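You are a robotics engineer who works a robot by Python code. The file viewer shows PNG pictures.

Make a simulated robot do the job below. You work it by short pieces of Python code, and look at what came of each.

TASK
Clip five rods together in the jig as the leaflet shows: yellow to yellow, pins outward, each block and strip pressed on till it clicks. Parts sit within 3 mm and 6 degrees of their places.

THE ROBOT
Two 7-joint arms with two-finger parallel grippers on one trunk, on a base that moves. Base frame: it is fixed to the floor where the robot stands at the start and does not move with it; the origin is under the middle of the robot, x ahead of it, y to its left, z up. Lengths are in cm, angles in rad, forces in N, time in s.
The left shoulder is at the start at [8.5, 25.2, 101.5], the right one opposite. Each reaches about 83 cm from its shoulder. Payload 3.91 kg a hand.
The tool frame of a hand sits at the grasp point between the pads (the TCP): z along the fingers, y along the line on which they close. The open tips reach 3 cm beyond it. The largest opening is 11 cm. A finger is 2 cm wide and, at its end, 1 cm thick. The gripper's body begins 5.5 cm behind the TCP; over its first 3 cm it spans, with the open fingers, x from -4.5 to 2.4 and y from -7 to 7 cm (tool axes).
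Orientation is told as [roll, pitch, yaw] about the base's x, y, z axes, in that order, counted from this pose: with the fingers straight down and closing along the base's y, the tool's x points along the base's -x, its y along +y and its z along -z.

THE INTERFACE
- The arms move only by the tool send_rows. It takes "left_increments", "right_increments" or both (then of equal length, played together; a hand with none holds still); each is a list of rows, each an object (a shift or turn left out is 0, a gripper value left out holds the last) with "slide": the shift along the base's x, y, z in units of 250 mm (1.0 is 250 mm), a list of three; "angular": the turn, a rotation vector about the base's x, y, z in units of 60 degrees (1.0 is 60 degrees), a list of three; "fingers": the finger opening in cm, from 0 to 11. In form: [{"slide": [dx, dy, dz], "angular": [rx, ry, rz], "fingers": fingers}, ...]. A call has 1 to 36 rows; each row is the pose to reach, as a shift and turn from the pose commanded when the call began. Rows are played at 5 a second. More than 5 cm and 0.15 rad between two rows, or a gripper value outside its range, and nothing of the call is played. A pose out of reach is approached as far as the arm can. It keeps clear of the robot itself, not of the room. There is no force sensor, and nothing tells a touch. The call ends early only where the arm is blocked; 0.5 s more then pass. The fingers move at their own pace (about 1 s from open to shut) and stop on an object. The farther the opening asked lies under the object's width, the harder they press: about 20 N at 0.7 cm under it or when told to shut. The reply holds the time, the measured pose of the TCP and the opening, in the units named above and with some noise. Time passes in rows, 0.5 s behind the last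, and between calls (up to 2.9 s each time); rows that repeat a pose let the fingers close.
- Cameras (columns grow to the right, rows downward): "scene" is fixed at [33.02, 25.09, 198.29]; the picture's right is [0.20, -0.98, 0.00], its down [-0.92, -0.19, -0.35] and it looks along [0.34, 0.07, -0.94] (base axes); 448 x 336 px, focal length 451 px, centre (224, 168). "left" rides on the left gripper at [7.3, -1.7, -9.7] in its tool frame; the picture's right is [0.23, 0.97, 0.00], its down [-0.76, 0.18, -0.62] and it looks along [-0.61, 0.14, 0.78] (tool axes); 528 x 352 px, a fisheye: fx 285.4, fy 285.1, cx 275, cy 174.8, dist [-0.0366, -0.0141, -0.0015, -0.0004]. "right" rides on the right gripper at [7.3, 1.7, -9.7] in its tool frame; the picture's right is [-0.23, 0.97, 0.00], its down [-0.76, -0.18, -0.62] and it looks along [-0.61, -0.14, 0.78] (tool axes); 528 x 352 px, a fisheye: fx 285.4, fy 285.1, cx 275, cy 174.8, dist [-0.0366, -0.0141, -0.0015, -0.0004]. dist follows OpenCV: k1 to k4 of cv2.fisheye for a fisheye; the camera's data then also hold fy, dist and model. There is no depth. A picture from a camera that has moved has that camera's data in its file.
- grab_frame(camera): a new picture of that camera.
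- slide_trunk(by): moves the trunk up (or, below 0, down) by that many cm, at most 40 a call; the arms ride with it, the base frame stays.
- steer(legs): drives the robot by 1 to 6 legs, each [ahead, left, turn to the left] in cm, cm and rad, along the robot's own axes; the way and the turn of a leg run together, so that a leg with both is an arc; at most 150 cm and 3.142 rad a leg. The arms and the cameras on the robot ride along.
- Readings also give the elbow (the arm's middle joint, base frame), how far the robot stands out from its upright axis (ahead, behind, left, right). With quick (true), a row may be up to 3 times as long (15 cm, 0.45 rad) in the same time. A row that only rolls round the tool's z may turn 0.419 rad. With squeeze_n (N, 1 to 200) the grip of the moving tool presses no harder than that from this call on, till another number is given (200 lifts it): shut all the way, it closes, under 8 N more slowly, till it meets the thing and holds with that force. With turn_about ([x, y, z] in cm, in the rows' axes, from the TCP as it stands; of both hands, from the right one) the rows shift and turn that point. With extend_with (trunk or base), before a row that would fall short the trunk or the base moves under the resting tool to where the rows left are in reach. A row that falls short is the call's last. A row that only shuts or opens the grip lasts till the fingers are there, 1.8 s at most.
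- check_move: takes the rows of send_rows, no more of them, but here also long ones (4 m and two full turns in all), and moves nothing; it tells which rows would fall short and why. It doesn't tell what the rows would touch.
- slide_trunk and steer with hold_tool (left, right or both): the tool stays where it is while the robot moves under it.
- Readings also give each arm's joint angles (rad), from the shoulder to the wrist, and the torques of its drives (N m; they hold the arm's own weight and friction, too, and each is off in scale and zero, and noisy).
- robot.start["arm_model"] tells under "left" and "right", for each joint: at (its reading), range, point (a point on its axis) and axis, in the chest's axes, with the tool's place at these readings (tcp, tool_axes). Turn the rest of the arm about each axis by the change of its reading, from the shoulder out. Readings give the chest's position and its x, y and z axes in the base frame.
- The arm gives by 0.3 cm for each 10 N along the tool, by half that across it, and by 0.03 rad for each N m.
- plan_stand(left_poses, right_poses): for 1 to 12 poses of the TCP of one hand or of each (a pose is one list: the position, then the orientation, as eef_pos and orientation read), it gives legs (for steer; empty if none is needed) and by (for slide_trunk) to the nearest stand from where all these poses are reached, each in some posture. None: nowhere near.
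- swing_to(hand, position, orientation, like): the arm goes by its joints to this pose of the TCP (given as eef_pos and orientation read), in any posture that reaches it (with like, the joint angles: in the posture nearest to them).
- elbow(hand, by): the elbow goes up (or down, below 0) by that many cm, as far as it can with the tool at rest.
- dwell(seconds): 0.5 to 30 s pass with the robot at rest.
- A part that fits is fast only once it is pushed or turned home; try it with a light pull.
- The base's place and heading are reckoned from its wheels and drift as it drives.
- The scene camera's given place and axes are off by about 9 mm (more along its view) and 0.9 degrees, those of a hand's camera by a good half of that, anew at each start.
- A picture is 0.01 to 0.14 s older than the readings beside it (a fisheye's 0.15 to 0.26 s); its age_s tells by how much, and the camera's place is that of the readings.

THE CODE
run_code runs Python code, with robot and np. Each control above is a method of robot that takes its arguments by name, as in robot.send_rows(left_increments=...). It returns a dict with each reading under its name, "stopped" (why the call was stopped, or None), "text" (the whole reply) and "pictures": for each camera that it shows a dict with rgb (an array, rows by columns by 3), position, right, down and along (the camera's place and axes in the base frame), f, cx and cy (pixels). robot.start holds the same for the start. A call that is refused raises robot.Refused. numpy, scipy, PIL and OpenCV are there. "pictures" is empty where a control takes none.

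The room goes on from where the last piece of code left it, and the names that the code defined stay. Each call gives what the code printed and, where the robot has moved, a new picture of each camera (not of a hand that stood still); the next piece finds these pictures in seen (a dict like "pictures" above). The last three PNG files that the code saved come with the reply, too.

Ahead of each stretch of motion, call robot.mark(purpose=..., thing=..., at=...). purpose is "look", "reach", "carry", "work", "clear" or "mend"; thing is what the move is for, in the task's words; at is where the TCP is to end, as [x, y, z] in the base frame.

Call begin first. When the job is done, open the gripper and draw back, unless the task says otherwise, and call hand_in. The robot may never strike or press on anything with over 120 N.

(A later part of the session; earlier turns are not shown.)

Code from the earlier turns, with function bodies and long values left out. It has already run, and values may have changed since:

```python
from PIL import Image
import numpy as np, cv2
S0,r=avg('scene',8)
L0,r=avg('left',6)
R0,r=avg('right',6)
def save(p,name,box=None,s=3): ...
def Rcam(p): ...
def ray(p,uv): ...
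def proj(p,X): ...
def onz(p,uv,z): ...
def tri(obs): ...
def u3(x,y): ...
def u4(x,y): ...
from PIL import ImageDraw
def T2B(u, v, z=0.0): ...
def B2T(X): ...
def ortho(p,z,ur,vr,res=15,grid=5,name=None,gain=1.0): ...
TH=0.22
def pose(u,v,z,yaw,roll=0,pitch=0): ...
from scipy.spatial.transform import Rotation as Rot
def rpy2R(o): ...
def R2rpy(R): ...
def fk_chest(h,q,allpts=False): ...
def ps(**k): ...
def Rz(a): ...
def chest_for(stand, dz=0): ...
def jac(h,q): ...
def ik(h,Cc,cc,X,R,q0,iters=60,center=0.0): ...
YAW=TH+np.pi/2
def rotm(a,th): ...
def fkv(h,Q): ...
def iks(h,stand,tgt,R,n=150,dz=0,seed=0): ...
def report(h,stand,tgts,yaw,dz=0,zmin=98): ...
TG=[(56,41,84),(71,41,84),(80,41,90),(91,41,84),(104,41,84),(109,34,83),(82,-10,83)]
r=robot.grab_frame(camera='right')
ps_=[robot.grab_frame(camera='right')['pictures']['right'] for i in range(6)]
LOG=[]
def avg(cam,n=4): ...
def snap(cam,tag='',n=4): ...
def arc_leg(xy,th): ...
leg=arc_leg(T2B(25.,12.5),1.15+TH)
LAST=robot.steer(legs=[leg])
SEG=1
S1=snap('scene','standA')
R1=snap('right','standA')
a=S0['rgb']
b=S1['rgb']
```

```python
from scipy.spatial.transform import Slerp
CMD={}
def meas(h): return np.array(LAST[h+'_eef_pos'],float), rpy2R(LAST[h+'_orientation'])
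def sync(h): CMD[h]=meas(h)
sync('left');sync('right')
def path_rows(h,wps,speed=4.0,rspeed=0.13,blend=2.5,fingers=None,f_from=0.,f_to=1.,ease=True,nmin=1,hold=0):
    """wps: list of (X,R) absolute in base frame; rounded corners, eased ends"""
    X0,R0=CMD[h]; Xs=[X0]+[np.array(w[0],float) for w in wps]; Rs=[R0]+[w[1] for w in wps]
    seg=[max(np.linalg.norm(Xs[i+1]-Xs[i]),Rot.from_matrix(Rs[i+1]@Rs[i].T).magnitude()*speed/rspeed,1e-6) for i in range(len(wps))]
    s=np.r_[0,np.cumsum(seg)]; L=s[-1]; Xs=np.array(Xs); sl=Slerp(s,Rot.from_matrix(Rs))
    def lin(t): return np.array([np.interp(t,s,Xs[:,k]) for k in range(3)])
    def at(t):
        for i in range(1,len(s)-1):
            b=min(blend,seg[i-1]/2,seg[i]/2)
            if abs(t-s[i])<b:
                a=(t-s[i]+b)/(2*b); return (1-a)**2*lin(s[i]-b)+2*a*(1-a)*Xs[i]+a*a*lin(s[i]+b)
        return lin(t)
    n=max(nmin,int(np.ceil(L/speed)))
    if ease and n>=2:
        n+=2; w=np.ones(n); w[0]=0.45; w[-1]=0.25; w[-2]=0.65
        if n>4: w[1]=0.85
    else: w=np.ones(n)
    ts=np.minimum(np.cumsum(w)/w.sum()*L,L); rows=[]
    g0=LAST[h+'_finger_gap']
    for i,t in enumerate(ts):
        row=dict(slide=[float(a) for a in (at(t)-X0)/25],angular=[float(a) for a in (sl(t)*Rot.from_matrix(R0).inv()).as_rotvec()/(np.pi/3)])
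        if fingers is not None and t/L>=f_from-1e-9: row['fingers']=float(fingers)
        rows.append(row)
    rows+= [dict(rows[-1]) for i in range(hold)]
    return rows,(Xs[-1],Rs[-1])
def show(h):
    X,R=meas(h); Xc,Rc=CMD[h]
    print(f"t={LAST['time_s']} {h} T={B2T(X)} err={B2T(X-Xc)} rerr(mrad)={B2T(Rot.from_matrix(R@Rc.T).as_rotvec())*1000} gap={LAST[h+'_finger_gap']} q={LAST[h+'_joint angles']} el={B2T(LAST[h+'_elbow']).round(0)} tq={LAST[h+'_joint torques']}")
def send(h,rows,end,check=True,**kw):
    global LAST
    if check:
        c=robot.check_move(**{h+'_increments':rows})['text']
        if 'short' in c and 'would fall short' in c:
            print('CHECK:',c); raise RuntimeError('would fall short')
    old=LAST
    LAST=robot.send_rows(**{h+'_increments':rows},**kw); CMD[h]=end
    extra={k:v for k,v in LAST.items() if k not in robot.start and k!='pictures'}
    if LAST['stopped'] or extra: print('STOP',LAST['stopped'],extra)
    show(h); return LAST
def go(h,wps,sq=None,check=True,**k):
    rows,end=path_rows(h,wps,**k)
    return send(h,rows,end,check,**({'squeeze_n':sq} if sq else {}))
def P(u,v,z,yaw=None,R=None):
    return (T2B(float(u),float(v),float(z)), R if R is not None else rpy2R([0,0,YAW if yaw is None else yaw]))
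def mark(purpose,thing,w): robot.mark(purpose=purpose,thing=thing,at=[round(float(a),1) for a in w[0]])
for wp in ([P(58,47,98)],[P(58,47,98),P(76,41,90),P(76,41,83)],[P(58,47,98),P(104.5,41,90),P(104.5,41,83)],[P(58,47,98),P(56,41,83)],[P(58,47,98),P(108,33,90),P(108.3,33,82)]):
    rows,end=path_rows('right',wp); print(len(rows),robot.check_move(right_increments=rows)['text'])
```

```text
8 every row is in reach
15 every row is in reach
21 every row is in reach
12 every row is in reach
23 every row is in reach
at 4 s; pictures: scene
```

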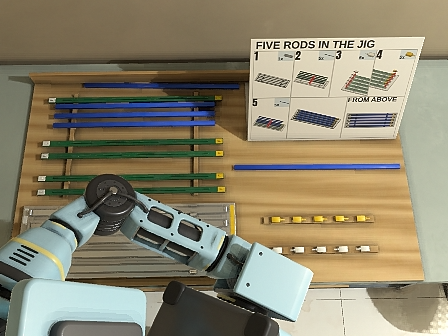

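```python
mark('reach','first rod',P(76,41,84))
go('right',[P(61,46,97)])
R2=snap('right','over jig')
def view(p,name='r.png',s=3,box=None,gain=1.0):
    im=np.clip(p['rgb']*gain,0,255).astype(np.uint8)
    if box: im=im[box[1]:box[3],box[0]:box[2]]
    Image.fromarray(cv2.resize(im,None,fx=s,fy=s,interpolation=cv2.INTER_CUBIC)).save(name)
view(R2,gain=1.3)
ortho(R2,82,(50,100),(30,75),28,name='o.png',gain=1.3)
```

```text
STOP None {"right joints allow a turn about the tool's z of": [2.269, -3.84]}
t=6.1 right T=[61.   46.21 97.19] err=[-0.    0.21  0.19] rerr(mrad)=[ 2.   1.  -0.8] gap=11.02 q=[2.429, 0.761, -1.428, 1.951, 1.862, -1.791, 0.805] el=[ 81.  24. 108.] tq=[16.15, -1.57, 6.8, -2.55, -0.14, -0.06, 0.11]
at 6 s; pictures: scene, right, r.png, o.png
```

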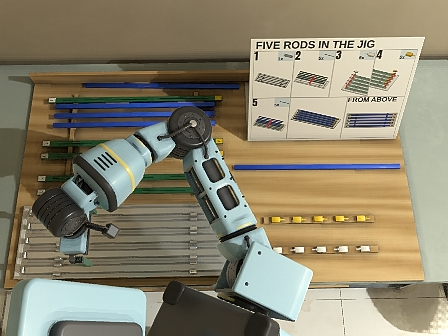

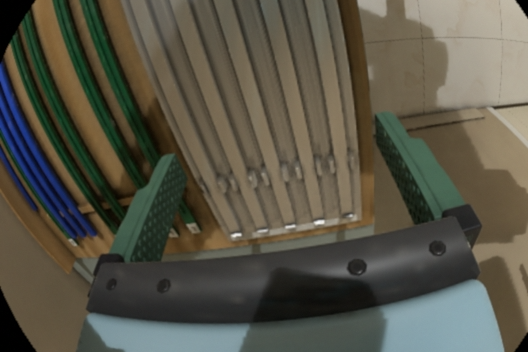

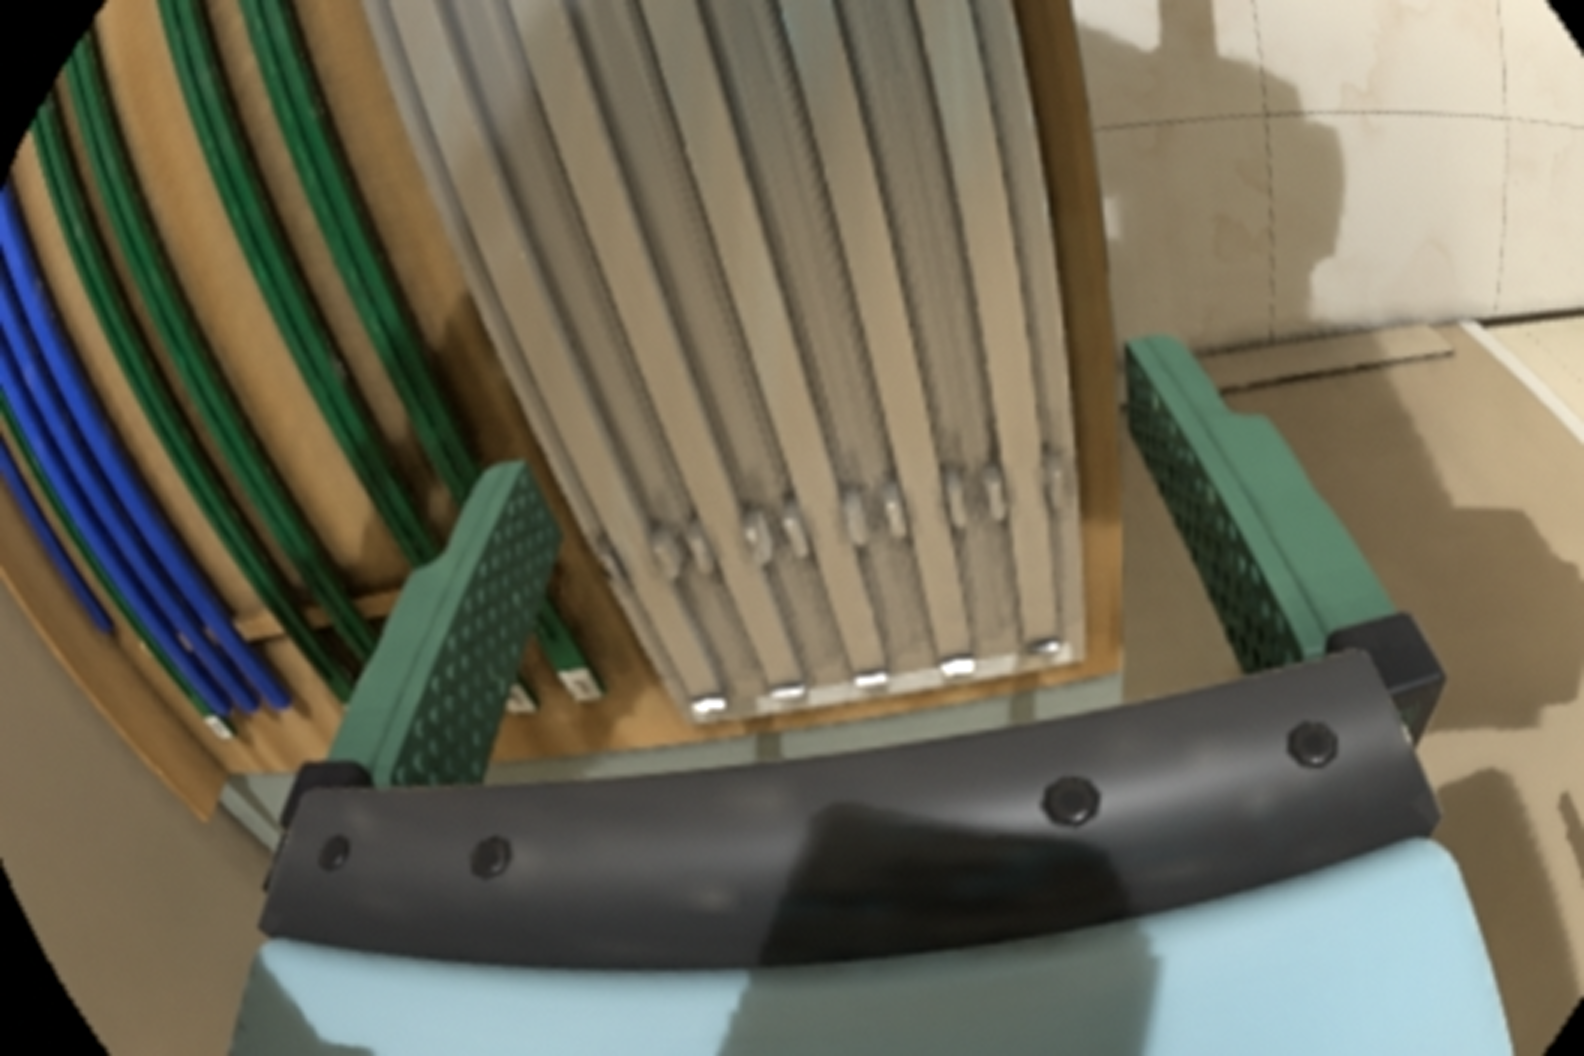

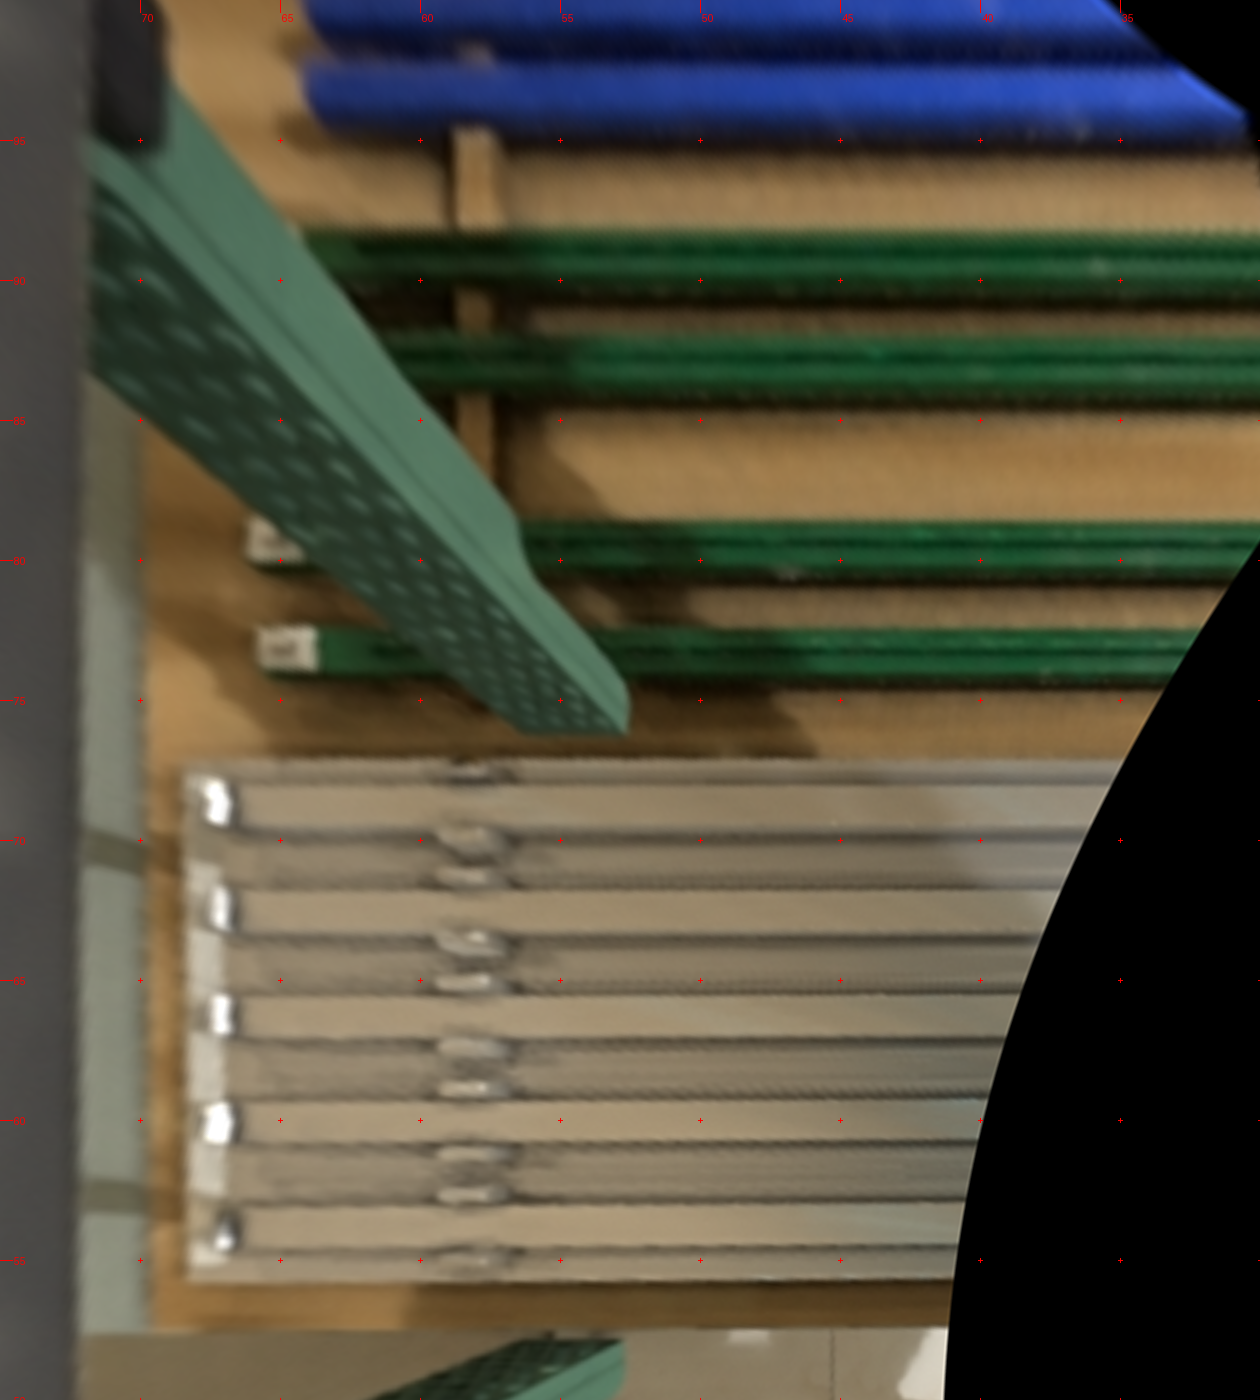

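```python
def send(h,rows,end,check=True,**kw):
    global LAST
    if check:
        c=robot.check_move(**{h+'_increments':rows})['text']
        if 'every row is in reach' not in c:
            print('CHECK:',c); raise RuntimeError('would fall short')
    LAST=robot.send_rows(**{h+'_increments':rows},**kw); CMD[h]=end
    extra={k:v for k,v in LAST.items() if k not in robot.start and k!='pictures' and 'joints allow' not in k}
    if LAST['stopped'] or extra: print('STOP',LAST['stopped'],extra)
    show(h); return LAST
go('right',[P(73,43,91)],fingers=6.5)
R3=snap('right','near rod1')
view(R3,gain=1.3)
ortho(R3,82,(50,100),(30,75),28,name='o.png',gain=1.3)
```

```text
t=7.6 right T=[72.94 43.06 91.04] err=[-0.06  0.06  0.04] rerr(mrad)=[ 0.   1.  -0.8] gap=6.5 q=[2.325, 1.061, -1.484, 1.943, 1.714, -1.74, 0.464] el=[ 84.  15. 105.] tq=[15.45, -2.76, 6.66, -1.19, -0.2, -0.06, 0.12]
at 8 s; pictures: scene, right, r.png, o.png
```

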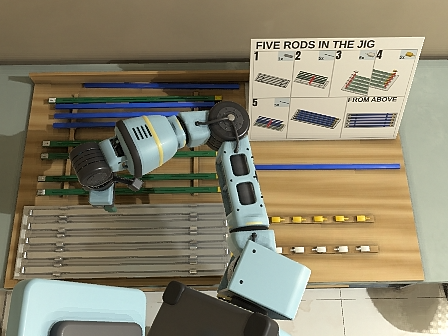

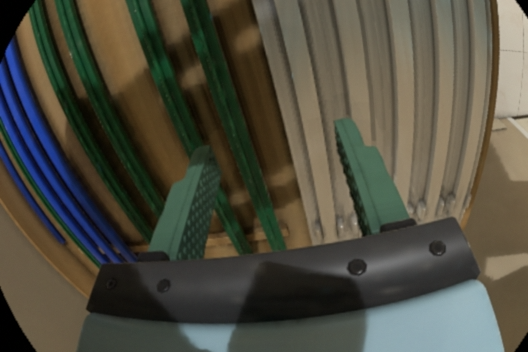

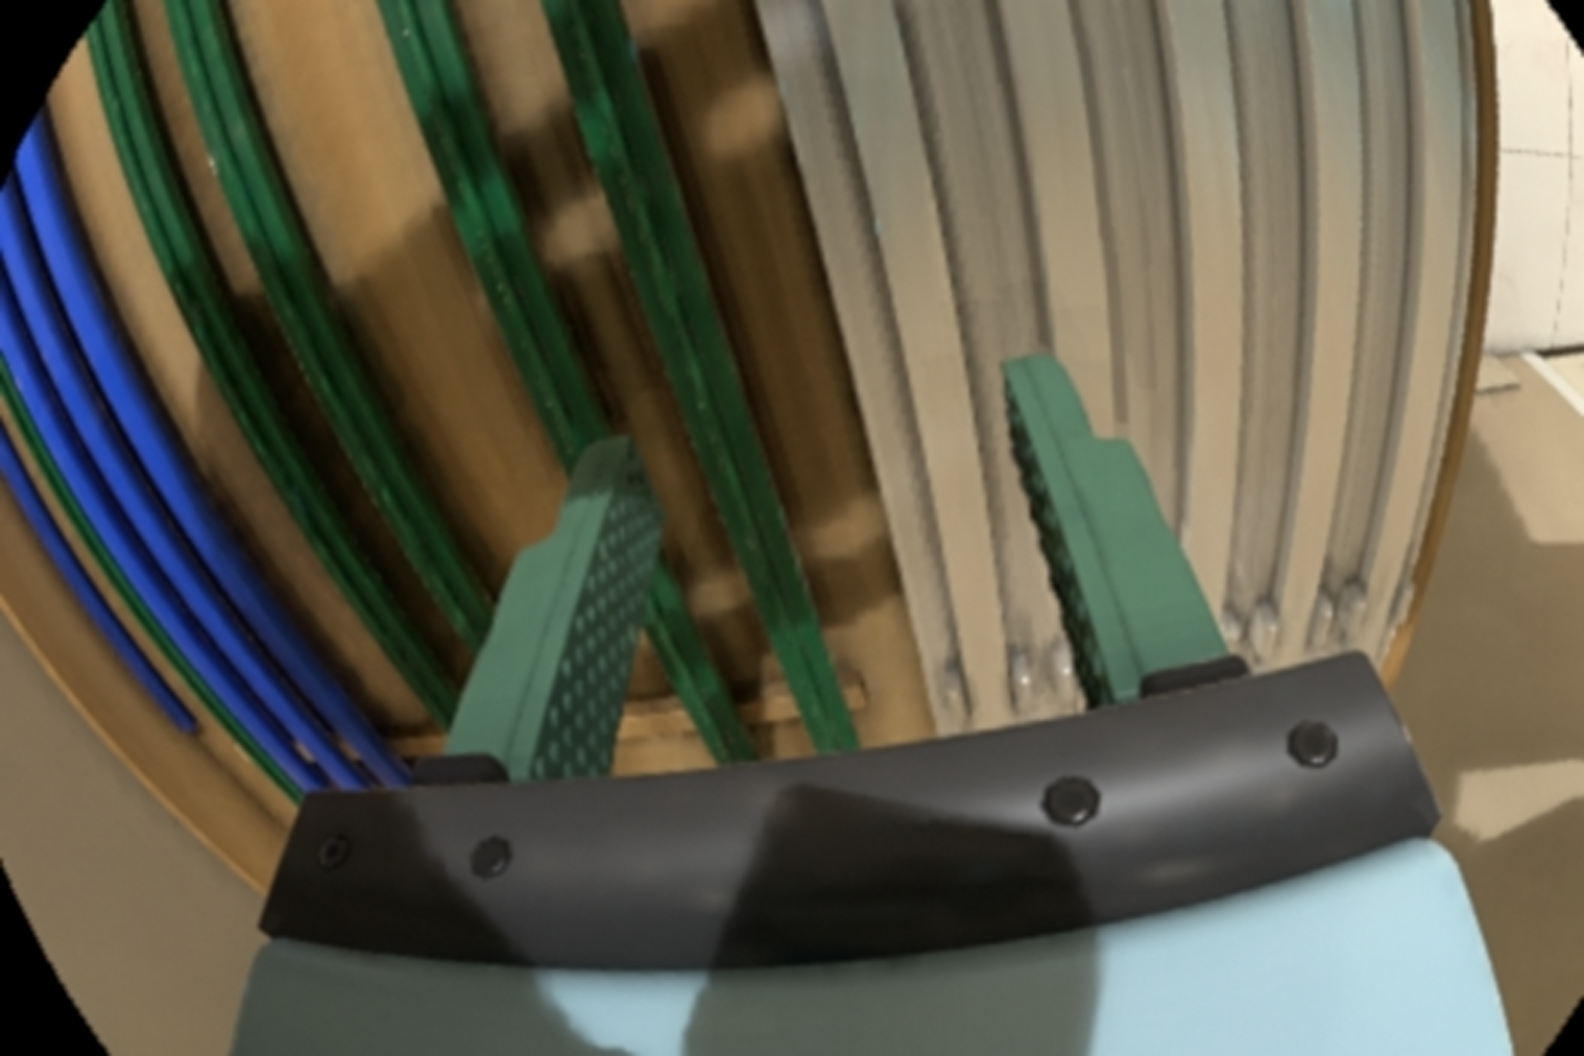

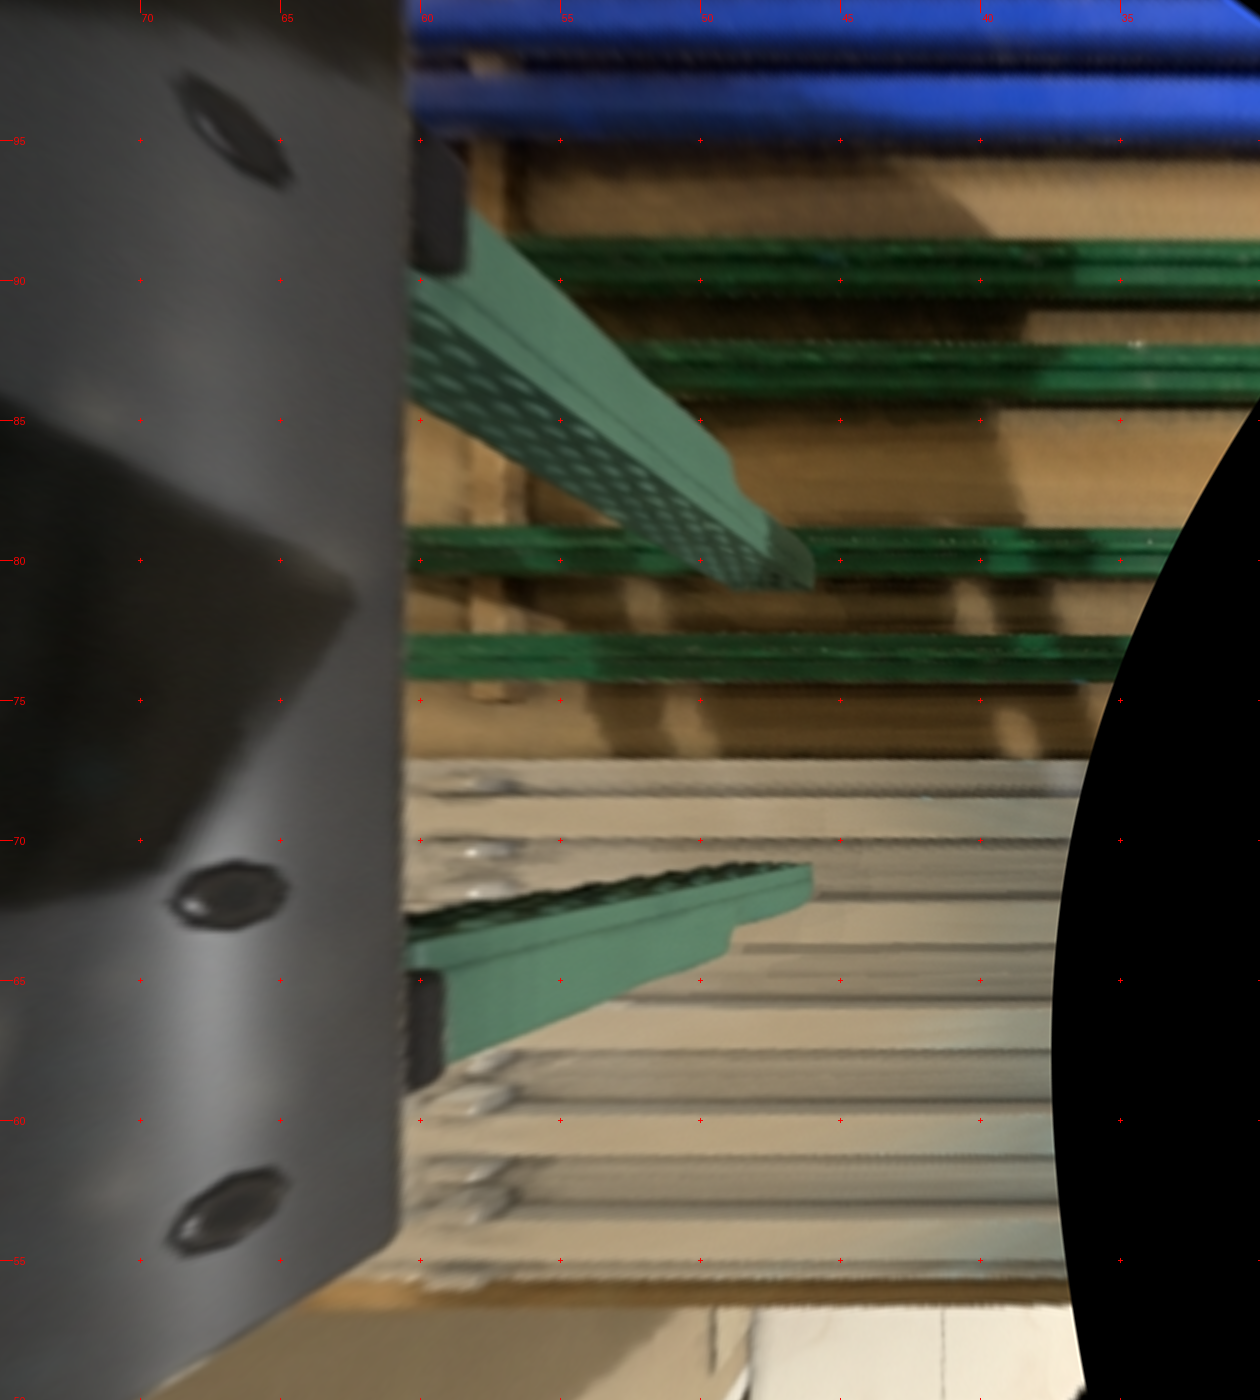

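```python
def toolpose(p):
    h=p['cam']; return np.array(p['read'][h+'_eef_pos'],float), rpy2R(p['read'][h+'_orientation'])
for p in LOG:
    if p['cam']!='scene':
        X,R=toolpose(p); np.set_printoptions(precision=4)
        print(p['cam'],R.T@(p['position']-X),(R.T@Rcam(p)).T.ravel())
np.set_printoptions(precision=2)
NOM={}
for h in('left','right'):
    ps_=[p for p in LOG if p['cam']==h]
    NOM[h]=(np.mean([toolpose(p)[1].T@(p['position']-toolpose(p)[0]) for p in ps_],0), Rot.from_matrix([toolpose(p)[1].T@Rcam(p) for p in ps_]).mean().as_matrix())
CAL={'left':np.zeros(6),'right':np.zeros(6)}
def incam(p,cal=None):
    """picture dict with the camera placed in the TOOL frame"""
    h=p['cam']; c=CAL[h] if cal is None else cal
    R=Rot.from_rotvec(c[3:]).as_matrix()@NOM[h][1]
    q=dict(p); q.update(position=NOM[h][0]+c[:3],right=R[:,0],down=R[:,1],along=R[:,2]); return q
def plane_img(p,o,ea,eb,ar,br,res,gain=1.,grid=1,name=None):
    a=np.arange(ar[0],ar[1],1/res); b=np.arange(br[0],br[1],1/res); A,B=np.meshgrid(a,b)
    uv=proj(p,np.array(o)+A[...,None]*np.array(ea)+B[...,None]*np.array(eb)).astype(np.float32)
    arr=cv2.remap((p['rgb']*gain).astype(np.float32),uv[...,0],uv[...,1],cv2.INTER_CUBIC)
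    im=Image.fromarray(np.clip(arr,0,255).astype(np.uint8))
    if grid:
        d=ImageDraw.Draw(im)
        for x in np.arange(np.ceil(ar[0]/grid)*grid,ar[1],grid):
            d.text(((x-ar[0])*res+2,2),f'{x:g}',fill=(255,0,0))
            for y in np.arange(np.ceil(br[0]/grid)*grid,br[1],grid):
                X_,Y_=(x-ar[0])*res,(y-br[0])*res
                d.line([(X_-3,Y_),(X_+3,Y_)],fill=(255,0,0)); d.line([(X_,Y_-3),(X_,Y_+3)],fill=(255,0,0))
        for y in np.arange(np.ceil(br[0]/grid)*grid,br[1],grid): d.text((2,(y-br[0])*res+2),f'{y:g}',fill=(255,0,0))
    if name: im.save(name)
    return im
def stack(ims,name,horiz=False):
    ims=[np.array(i) for i in ims]; ax=1 if horiz else 0
    m=max(i.shape[1-ax] for i in ims)
    ims=[np.pad(i,((0,m-i.shape[0] if horiz else 4),(0,4 if horiz else m-i.shape[1]),(0,0))) for i in ims]
    Image.fromarray(np.concatenate(ims,ax)).save(name)
stack([plane_img(incam(p),[1,0,0],[0,1,0],[0,0,1],(-8.5,8.5),(-2,4),80,1.3) for p in (R0,R2,R3)],'f.png')
```

```text
left [ 7.2433 -1.6557 -9.7817] [ 0.2263  0.9741  0.0004 -0.762   0.1773 -0.6228 -0.6067  0.1407  0.7824]
right [ 7.2816  1.6427 -9.74  ] [-0.2258  0.9742  0.0003 -0.7623 -0.1765 -0.6227 -0.6066 -0.1408  0.7825]
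right [ 7.221   1.8318 -9.7509] [-0.2283  0.9736  0.0004 -0.7628 -0.1786 -0.6215 -0.6051 -0.1422  0.7834]
left [ 7.421  -1.6974 -9.6883] [ 0.2268  0.9739 -0.0022 -0.7615  0.1759 -0.6238 -0.6072  0.1431  0.7816]
right [ 7.3564  1.8065 -9.6729] [-0.2269  0.9739  0.0012 -0.7619 -0.1767 -0.6231 -0.6066 -0.1423  0.7821]
right [ 7.4582  1.7122 -9.6583] [-0.226   0.9741  0.0005 -0.7617 -0.1764 -0.6234 -0.6072 -0.1413  0.7819]
at 8 s; pictures: f.png
```

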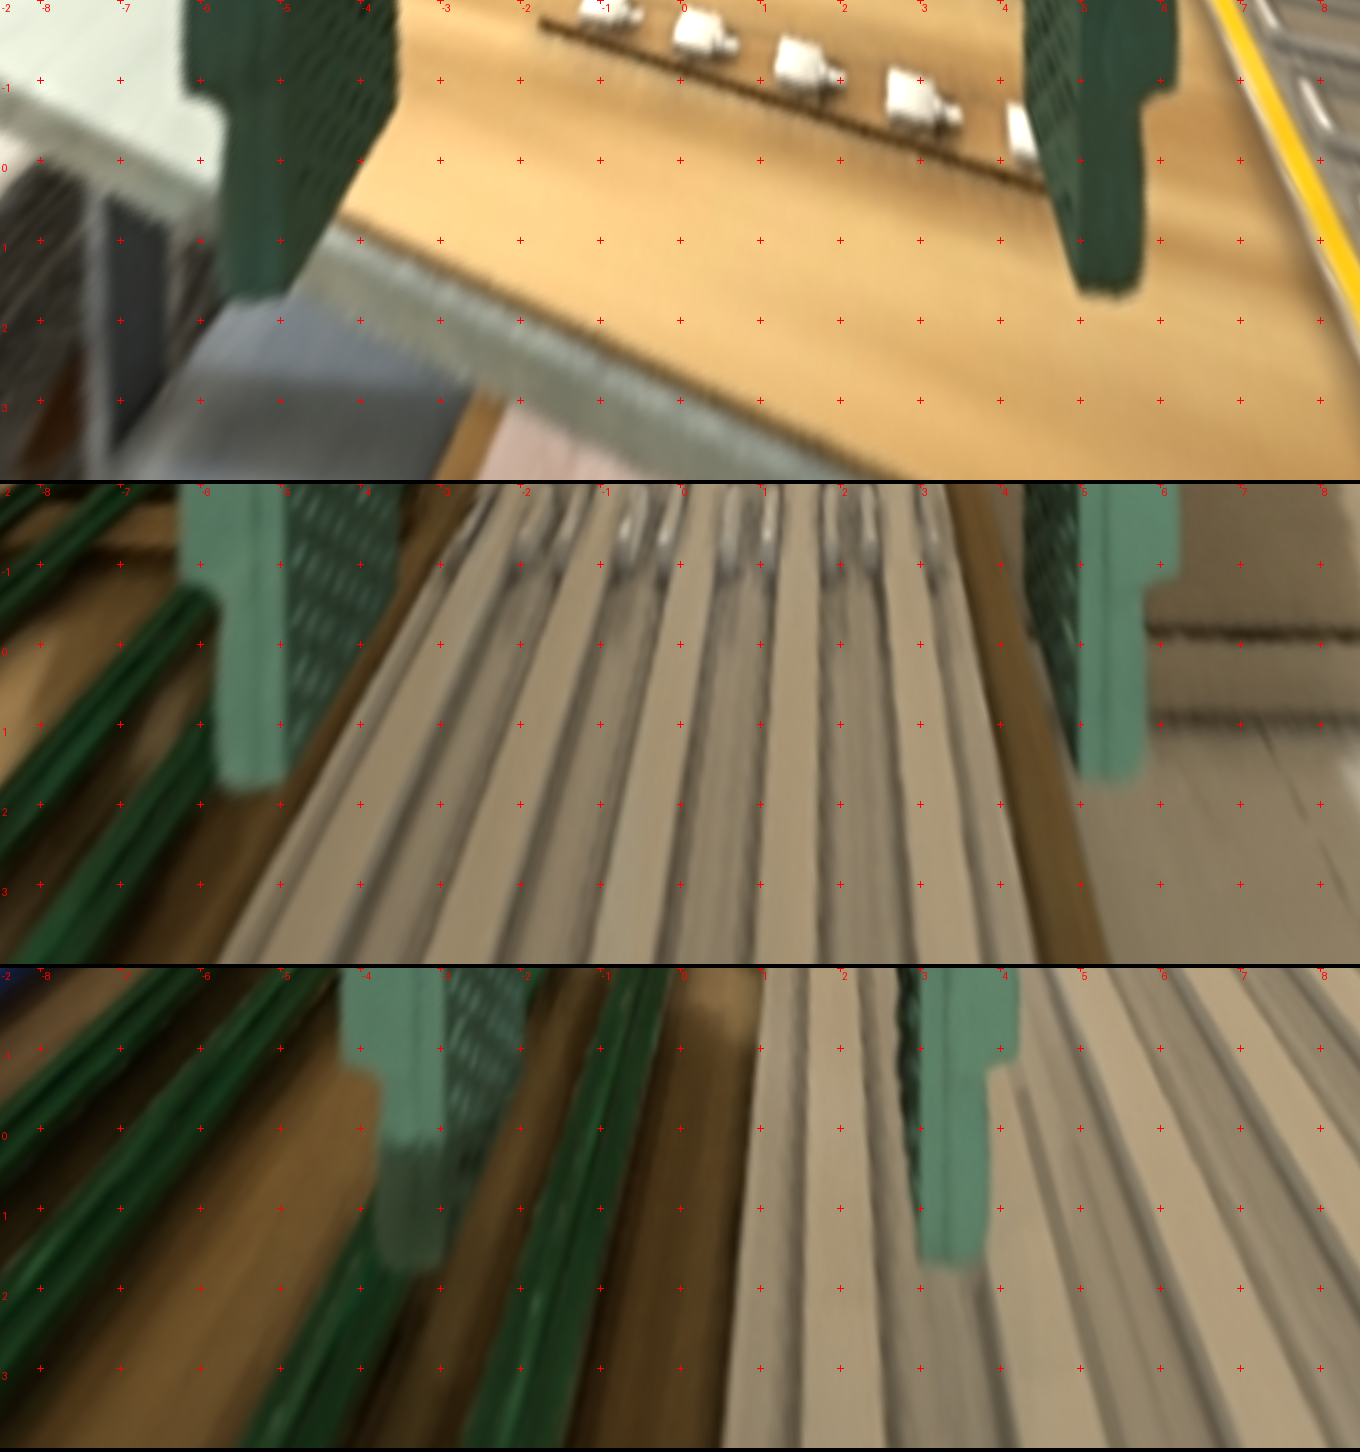

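```python
for p in LOG:
    if p['cam']=='right':
        rd=p['read']; Cc=np.array(rd['chest axes']).T; cc=np.array(rd['chest position'])
        X,A=fk_chest('right',rd['right_joint angles']); X=Cc@X+cc; A=Cc@A
        print(A.T@(p['position']-X), A.T@(np.array(rd['right_eef_pos'])-X), cc, rd['robot x, y, heading'], (Rot.from_matrix(A.T@Rcam(p)@NOM['right'][1].T).as_rotvec()*1000).round(1),(Rot.from_matrix(A.T@toolpose(p)[1]).as_rotvec()*1000).round(1))
def sample(p,X):
    uv=proj(p,X).astype(np.float32)
    return cv2.remap(p['rgb'].astype(np.float32),uv[...,0],uv[...,1],cv2.INTER_CUBIC)
def uprof(p,z,ur,vr,res=50):
    us=np.arange(ur[0],ur[1],1/res); vs=np.linspace(vr[0],vr[1],30); U,V=np.meshgrid(us,vs)
    return us,sample(p,T2B(U,V,z)).mean(0)
def profimg(items,ur,res=50,name='p.png',gain=1.3):
    ims=[]
    for p,z,vr in items:
        us,c=uprof(p,z,ur,vr,res); h=130
        im=Image.fromarray(np.clip(np.tile(c[None]*gain,(h,1,1)),0,255).astype(np.uint8)); d=ImageDraw.Draw(im)
        g=c.mean(1); d.line([(i,h-1-g[i]/200*h) for i in range(len(g))],fill=(255,255,0))
        for u in range(int(np.ceil(ur[0])),int(ur[1])+1):
            x=(u-ur[0])*res; d.line([(x,0),(x,10)],fill=(255,0,0)); d.text((x+2,2),str(u),fill=(255,0,0))
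        d.text((5,20),f"{p['cam']} {p['id']} z={z} v={vr} cam={B2T(p['position']).round(1)}",fill=(255,255,255))
        ims.append(im)
    stack(ims,name)
profimg([(S0,82,(28,33)),(L0,82,(28,33)),(R1,82,(40,46)),(R2,82,(42,46)),(R2,82,(50,52)),(R3,82,(38,42)),(R3,82,(42,45))],(52,83))
```

```text
[ 7.31  1.64 -9.64] [0.03 0.01 0.1 ] [  6.9    0.04 102.73] [0.07, -0.1, 0.002] [-1.6 -0.5 -0.8] [-1.3 -0.4  0.2]
[ 7.32  1.76 -9.6 ] [ 0.08 -0.06  0.14] [ 22.67  23.94 102.66] [21.21, 17.51, 1.356] [ 0.1 -0.3 -0.1] [ 0.7 -1.7 -1.7]
[ 7.39  1.8  -9.68] [ 0.01  0.02 -0.01] [ 22.76  23.89 102.87] [21.22, 17.52, 1.356] [-0.5 -1.9 -0.8] [-1.2 -1.5 -1. ]
[ 7.47  1.82 -9.71] [ 0.03  0.1  -0.04] [ 22.82  24.02 102.54] [21.21, 17.52, 1.356] [-0.7  1.3  1. ] [-0.8  2.2  1.8]
at 8 s; pictures: p.png
```

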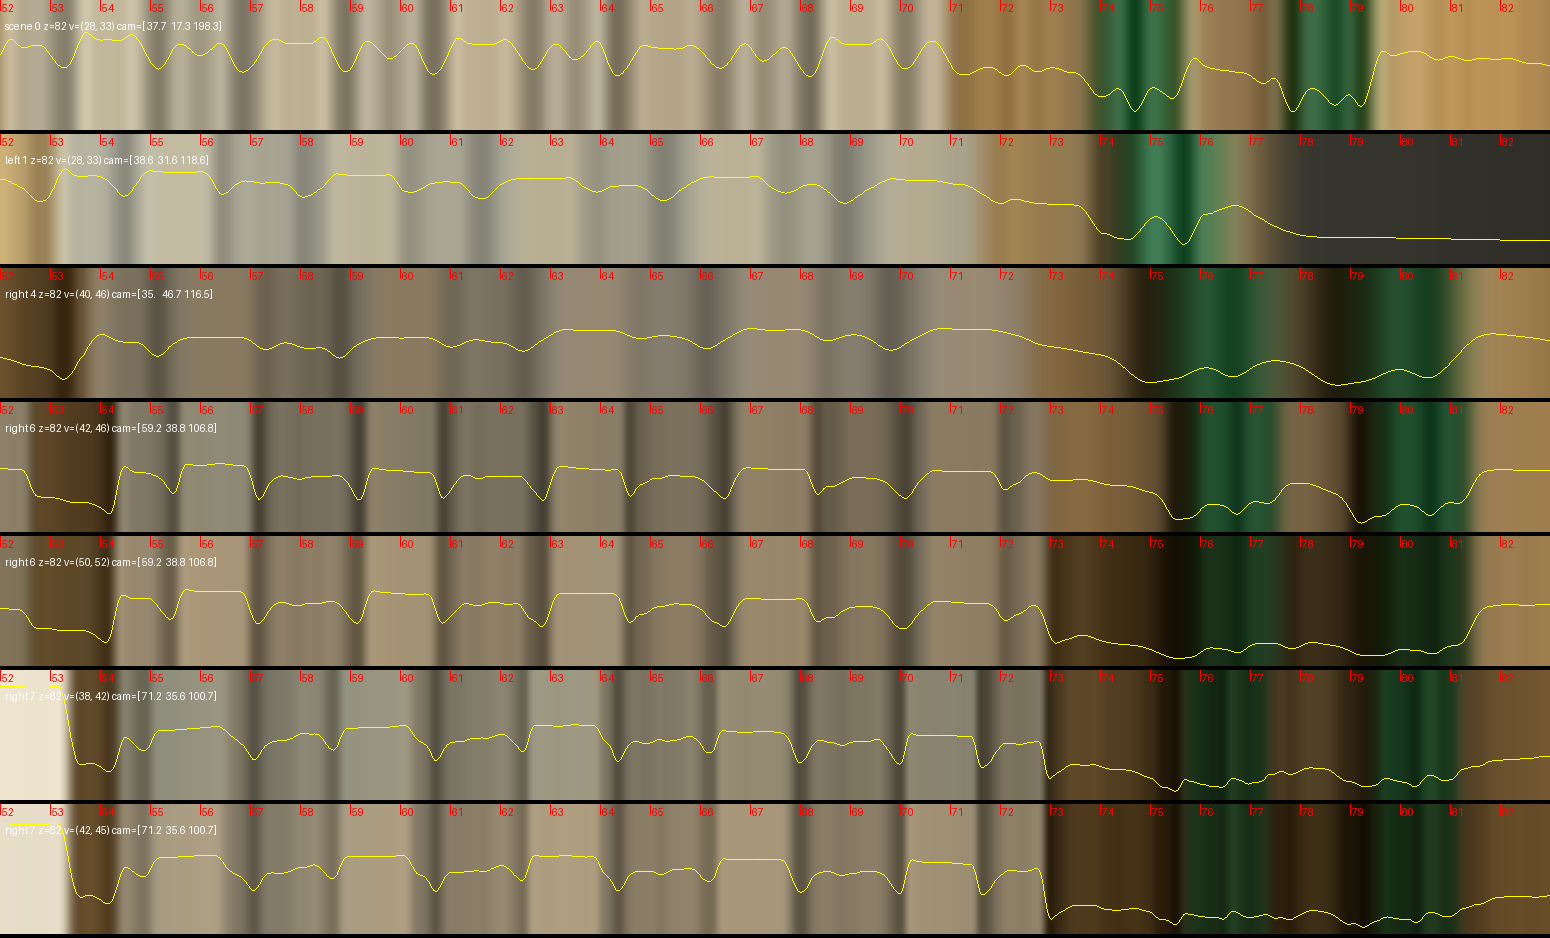

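```python
print('tiles')
for nm,p,pts in [('S0',S0,[u4(890,1210),u4(1372,1196)]),('L0',L0,[u3(380,107),u3(702,63),u3(1067,78),u3(157,168)]),('R0',R0,[u3(683,179),u3(1008,35),u3(272,101)]),('R1',R1,[u3(828,135),u3(770,168),u3(1222,162)]),('R2',R2,[u3(1268,114),u3(1506,120)])]:
    print(nm,B2T(onz(p,pts,0.)))
stack([np.array(Image.fromarray(np.clip(R1['rgb']*1.3,0,255).astype(np.uint8)[0:120,220:480]).resize((1560,720),Image.BICUBIC)),np.array(Image.fromarray(np.clip(S0['rgb'],0,255).astype(np.uint8)[270:336,130:390]).resize((1560,396),Image.BICUBIC))],'a.png')
```

```text
tiles
S0 [[ 50.74  17.83   0.  ]
 [ 51.22 -33.21   0.  ]]
L0 [[ 53.71 -34.84   0.  ]
 [ 53.19  15.01   0.  ]
 [ 53.45  65.15   0.  ]
 [ 53.23 -86.65   0.  ]]
R0 [[ 55.32 -34.59   0.  ]
 [ 54.97  14.54   0.  ]
 [  6.2  -84.42   0.  ]]
R1 [[ 50.42  66.48   0.  ]
 [ 59.65  65.36   0.  ]
 [  4.34 101.51   0.  ]]
R2 [[  4.41  66.38   0.  ]
 [-44.91  66.47   0.  ]]
at 8 s; pictures: a.png
```

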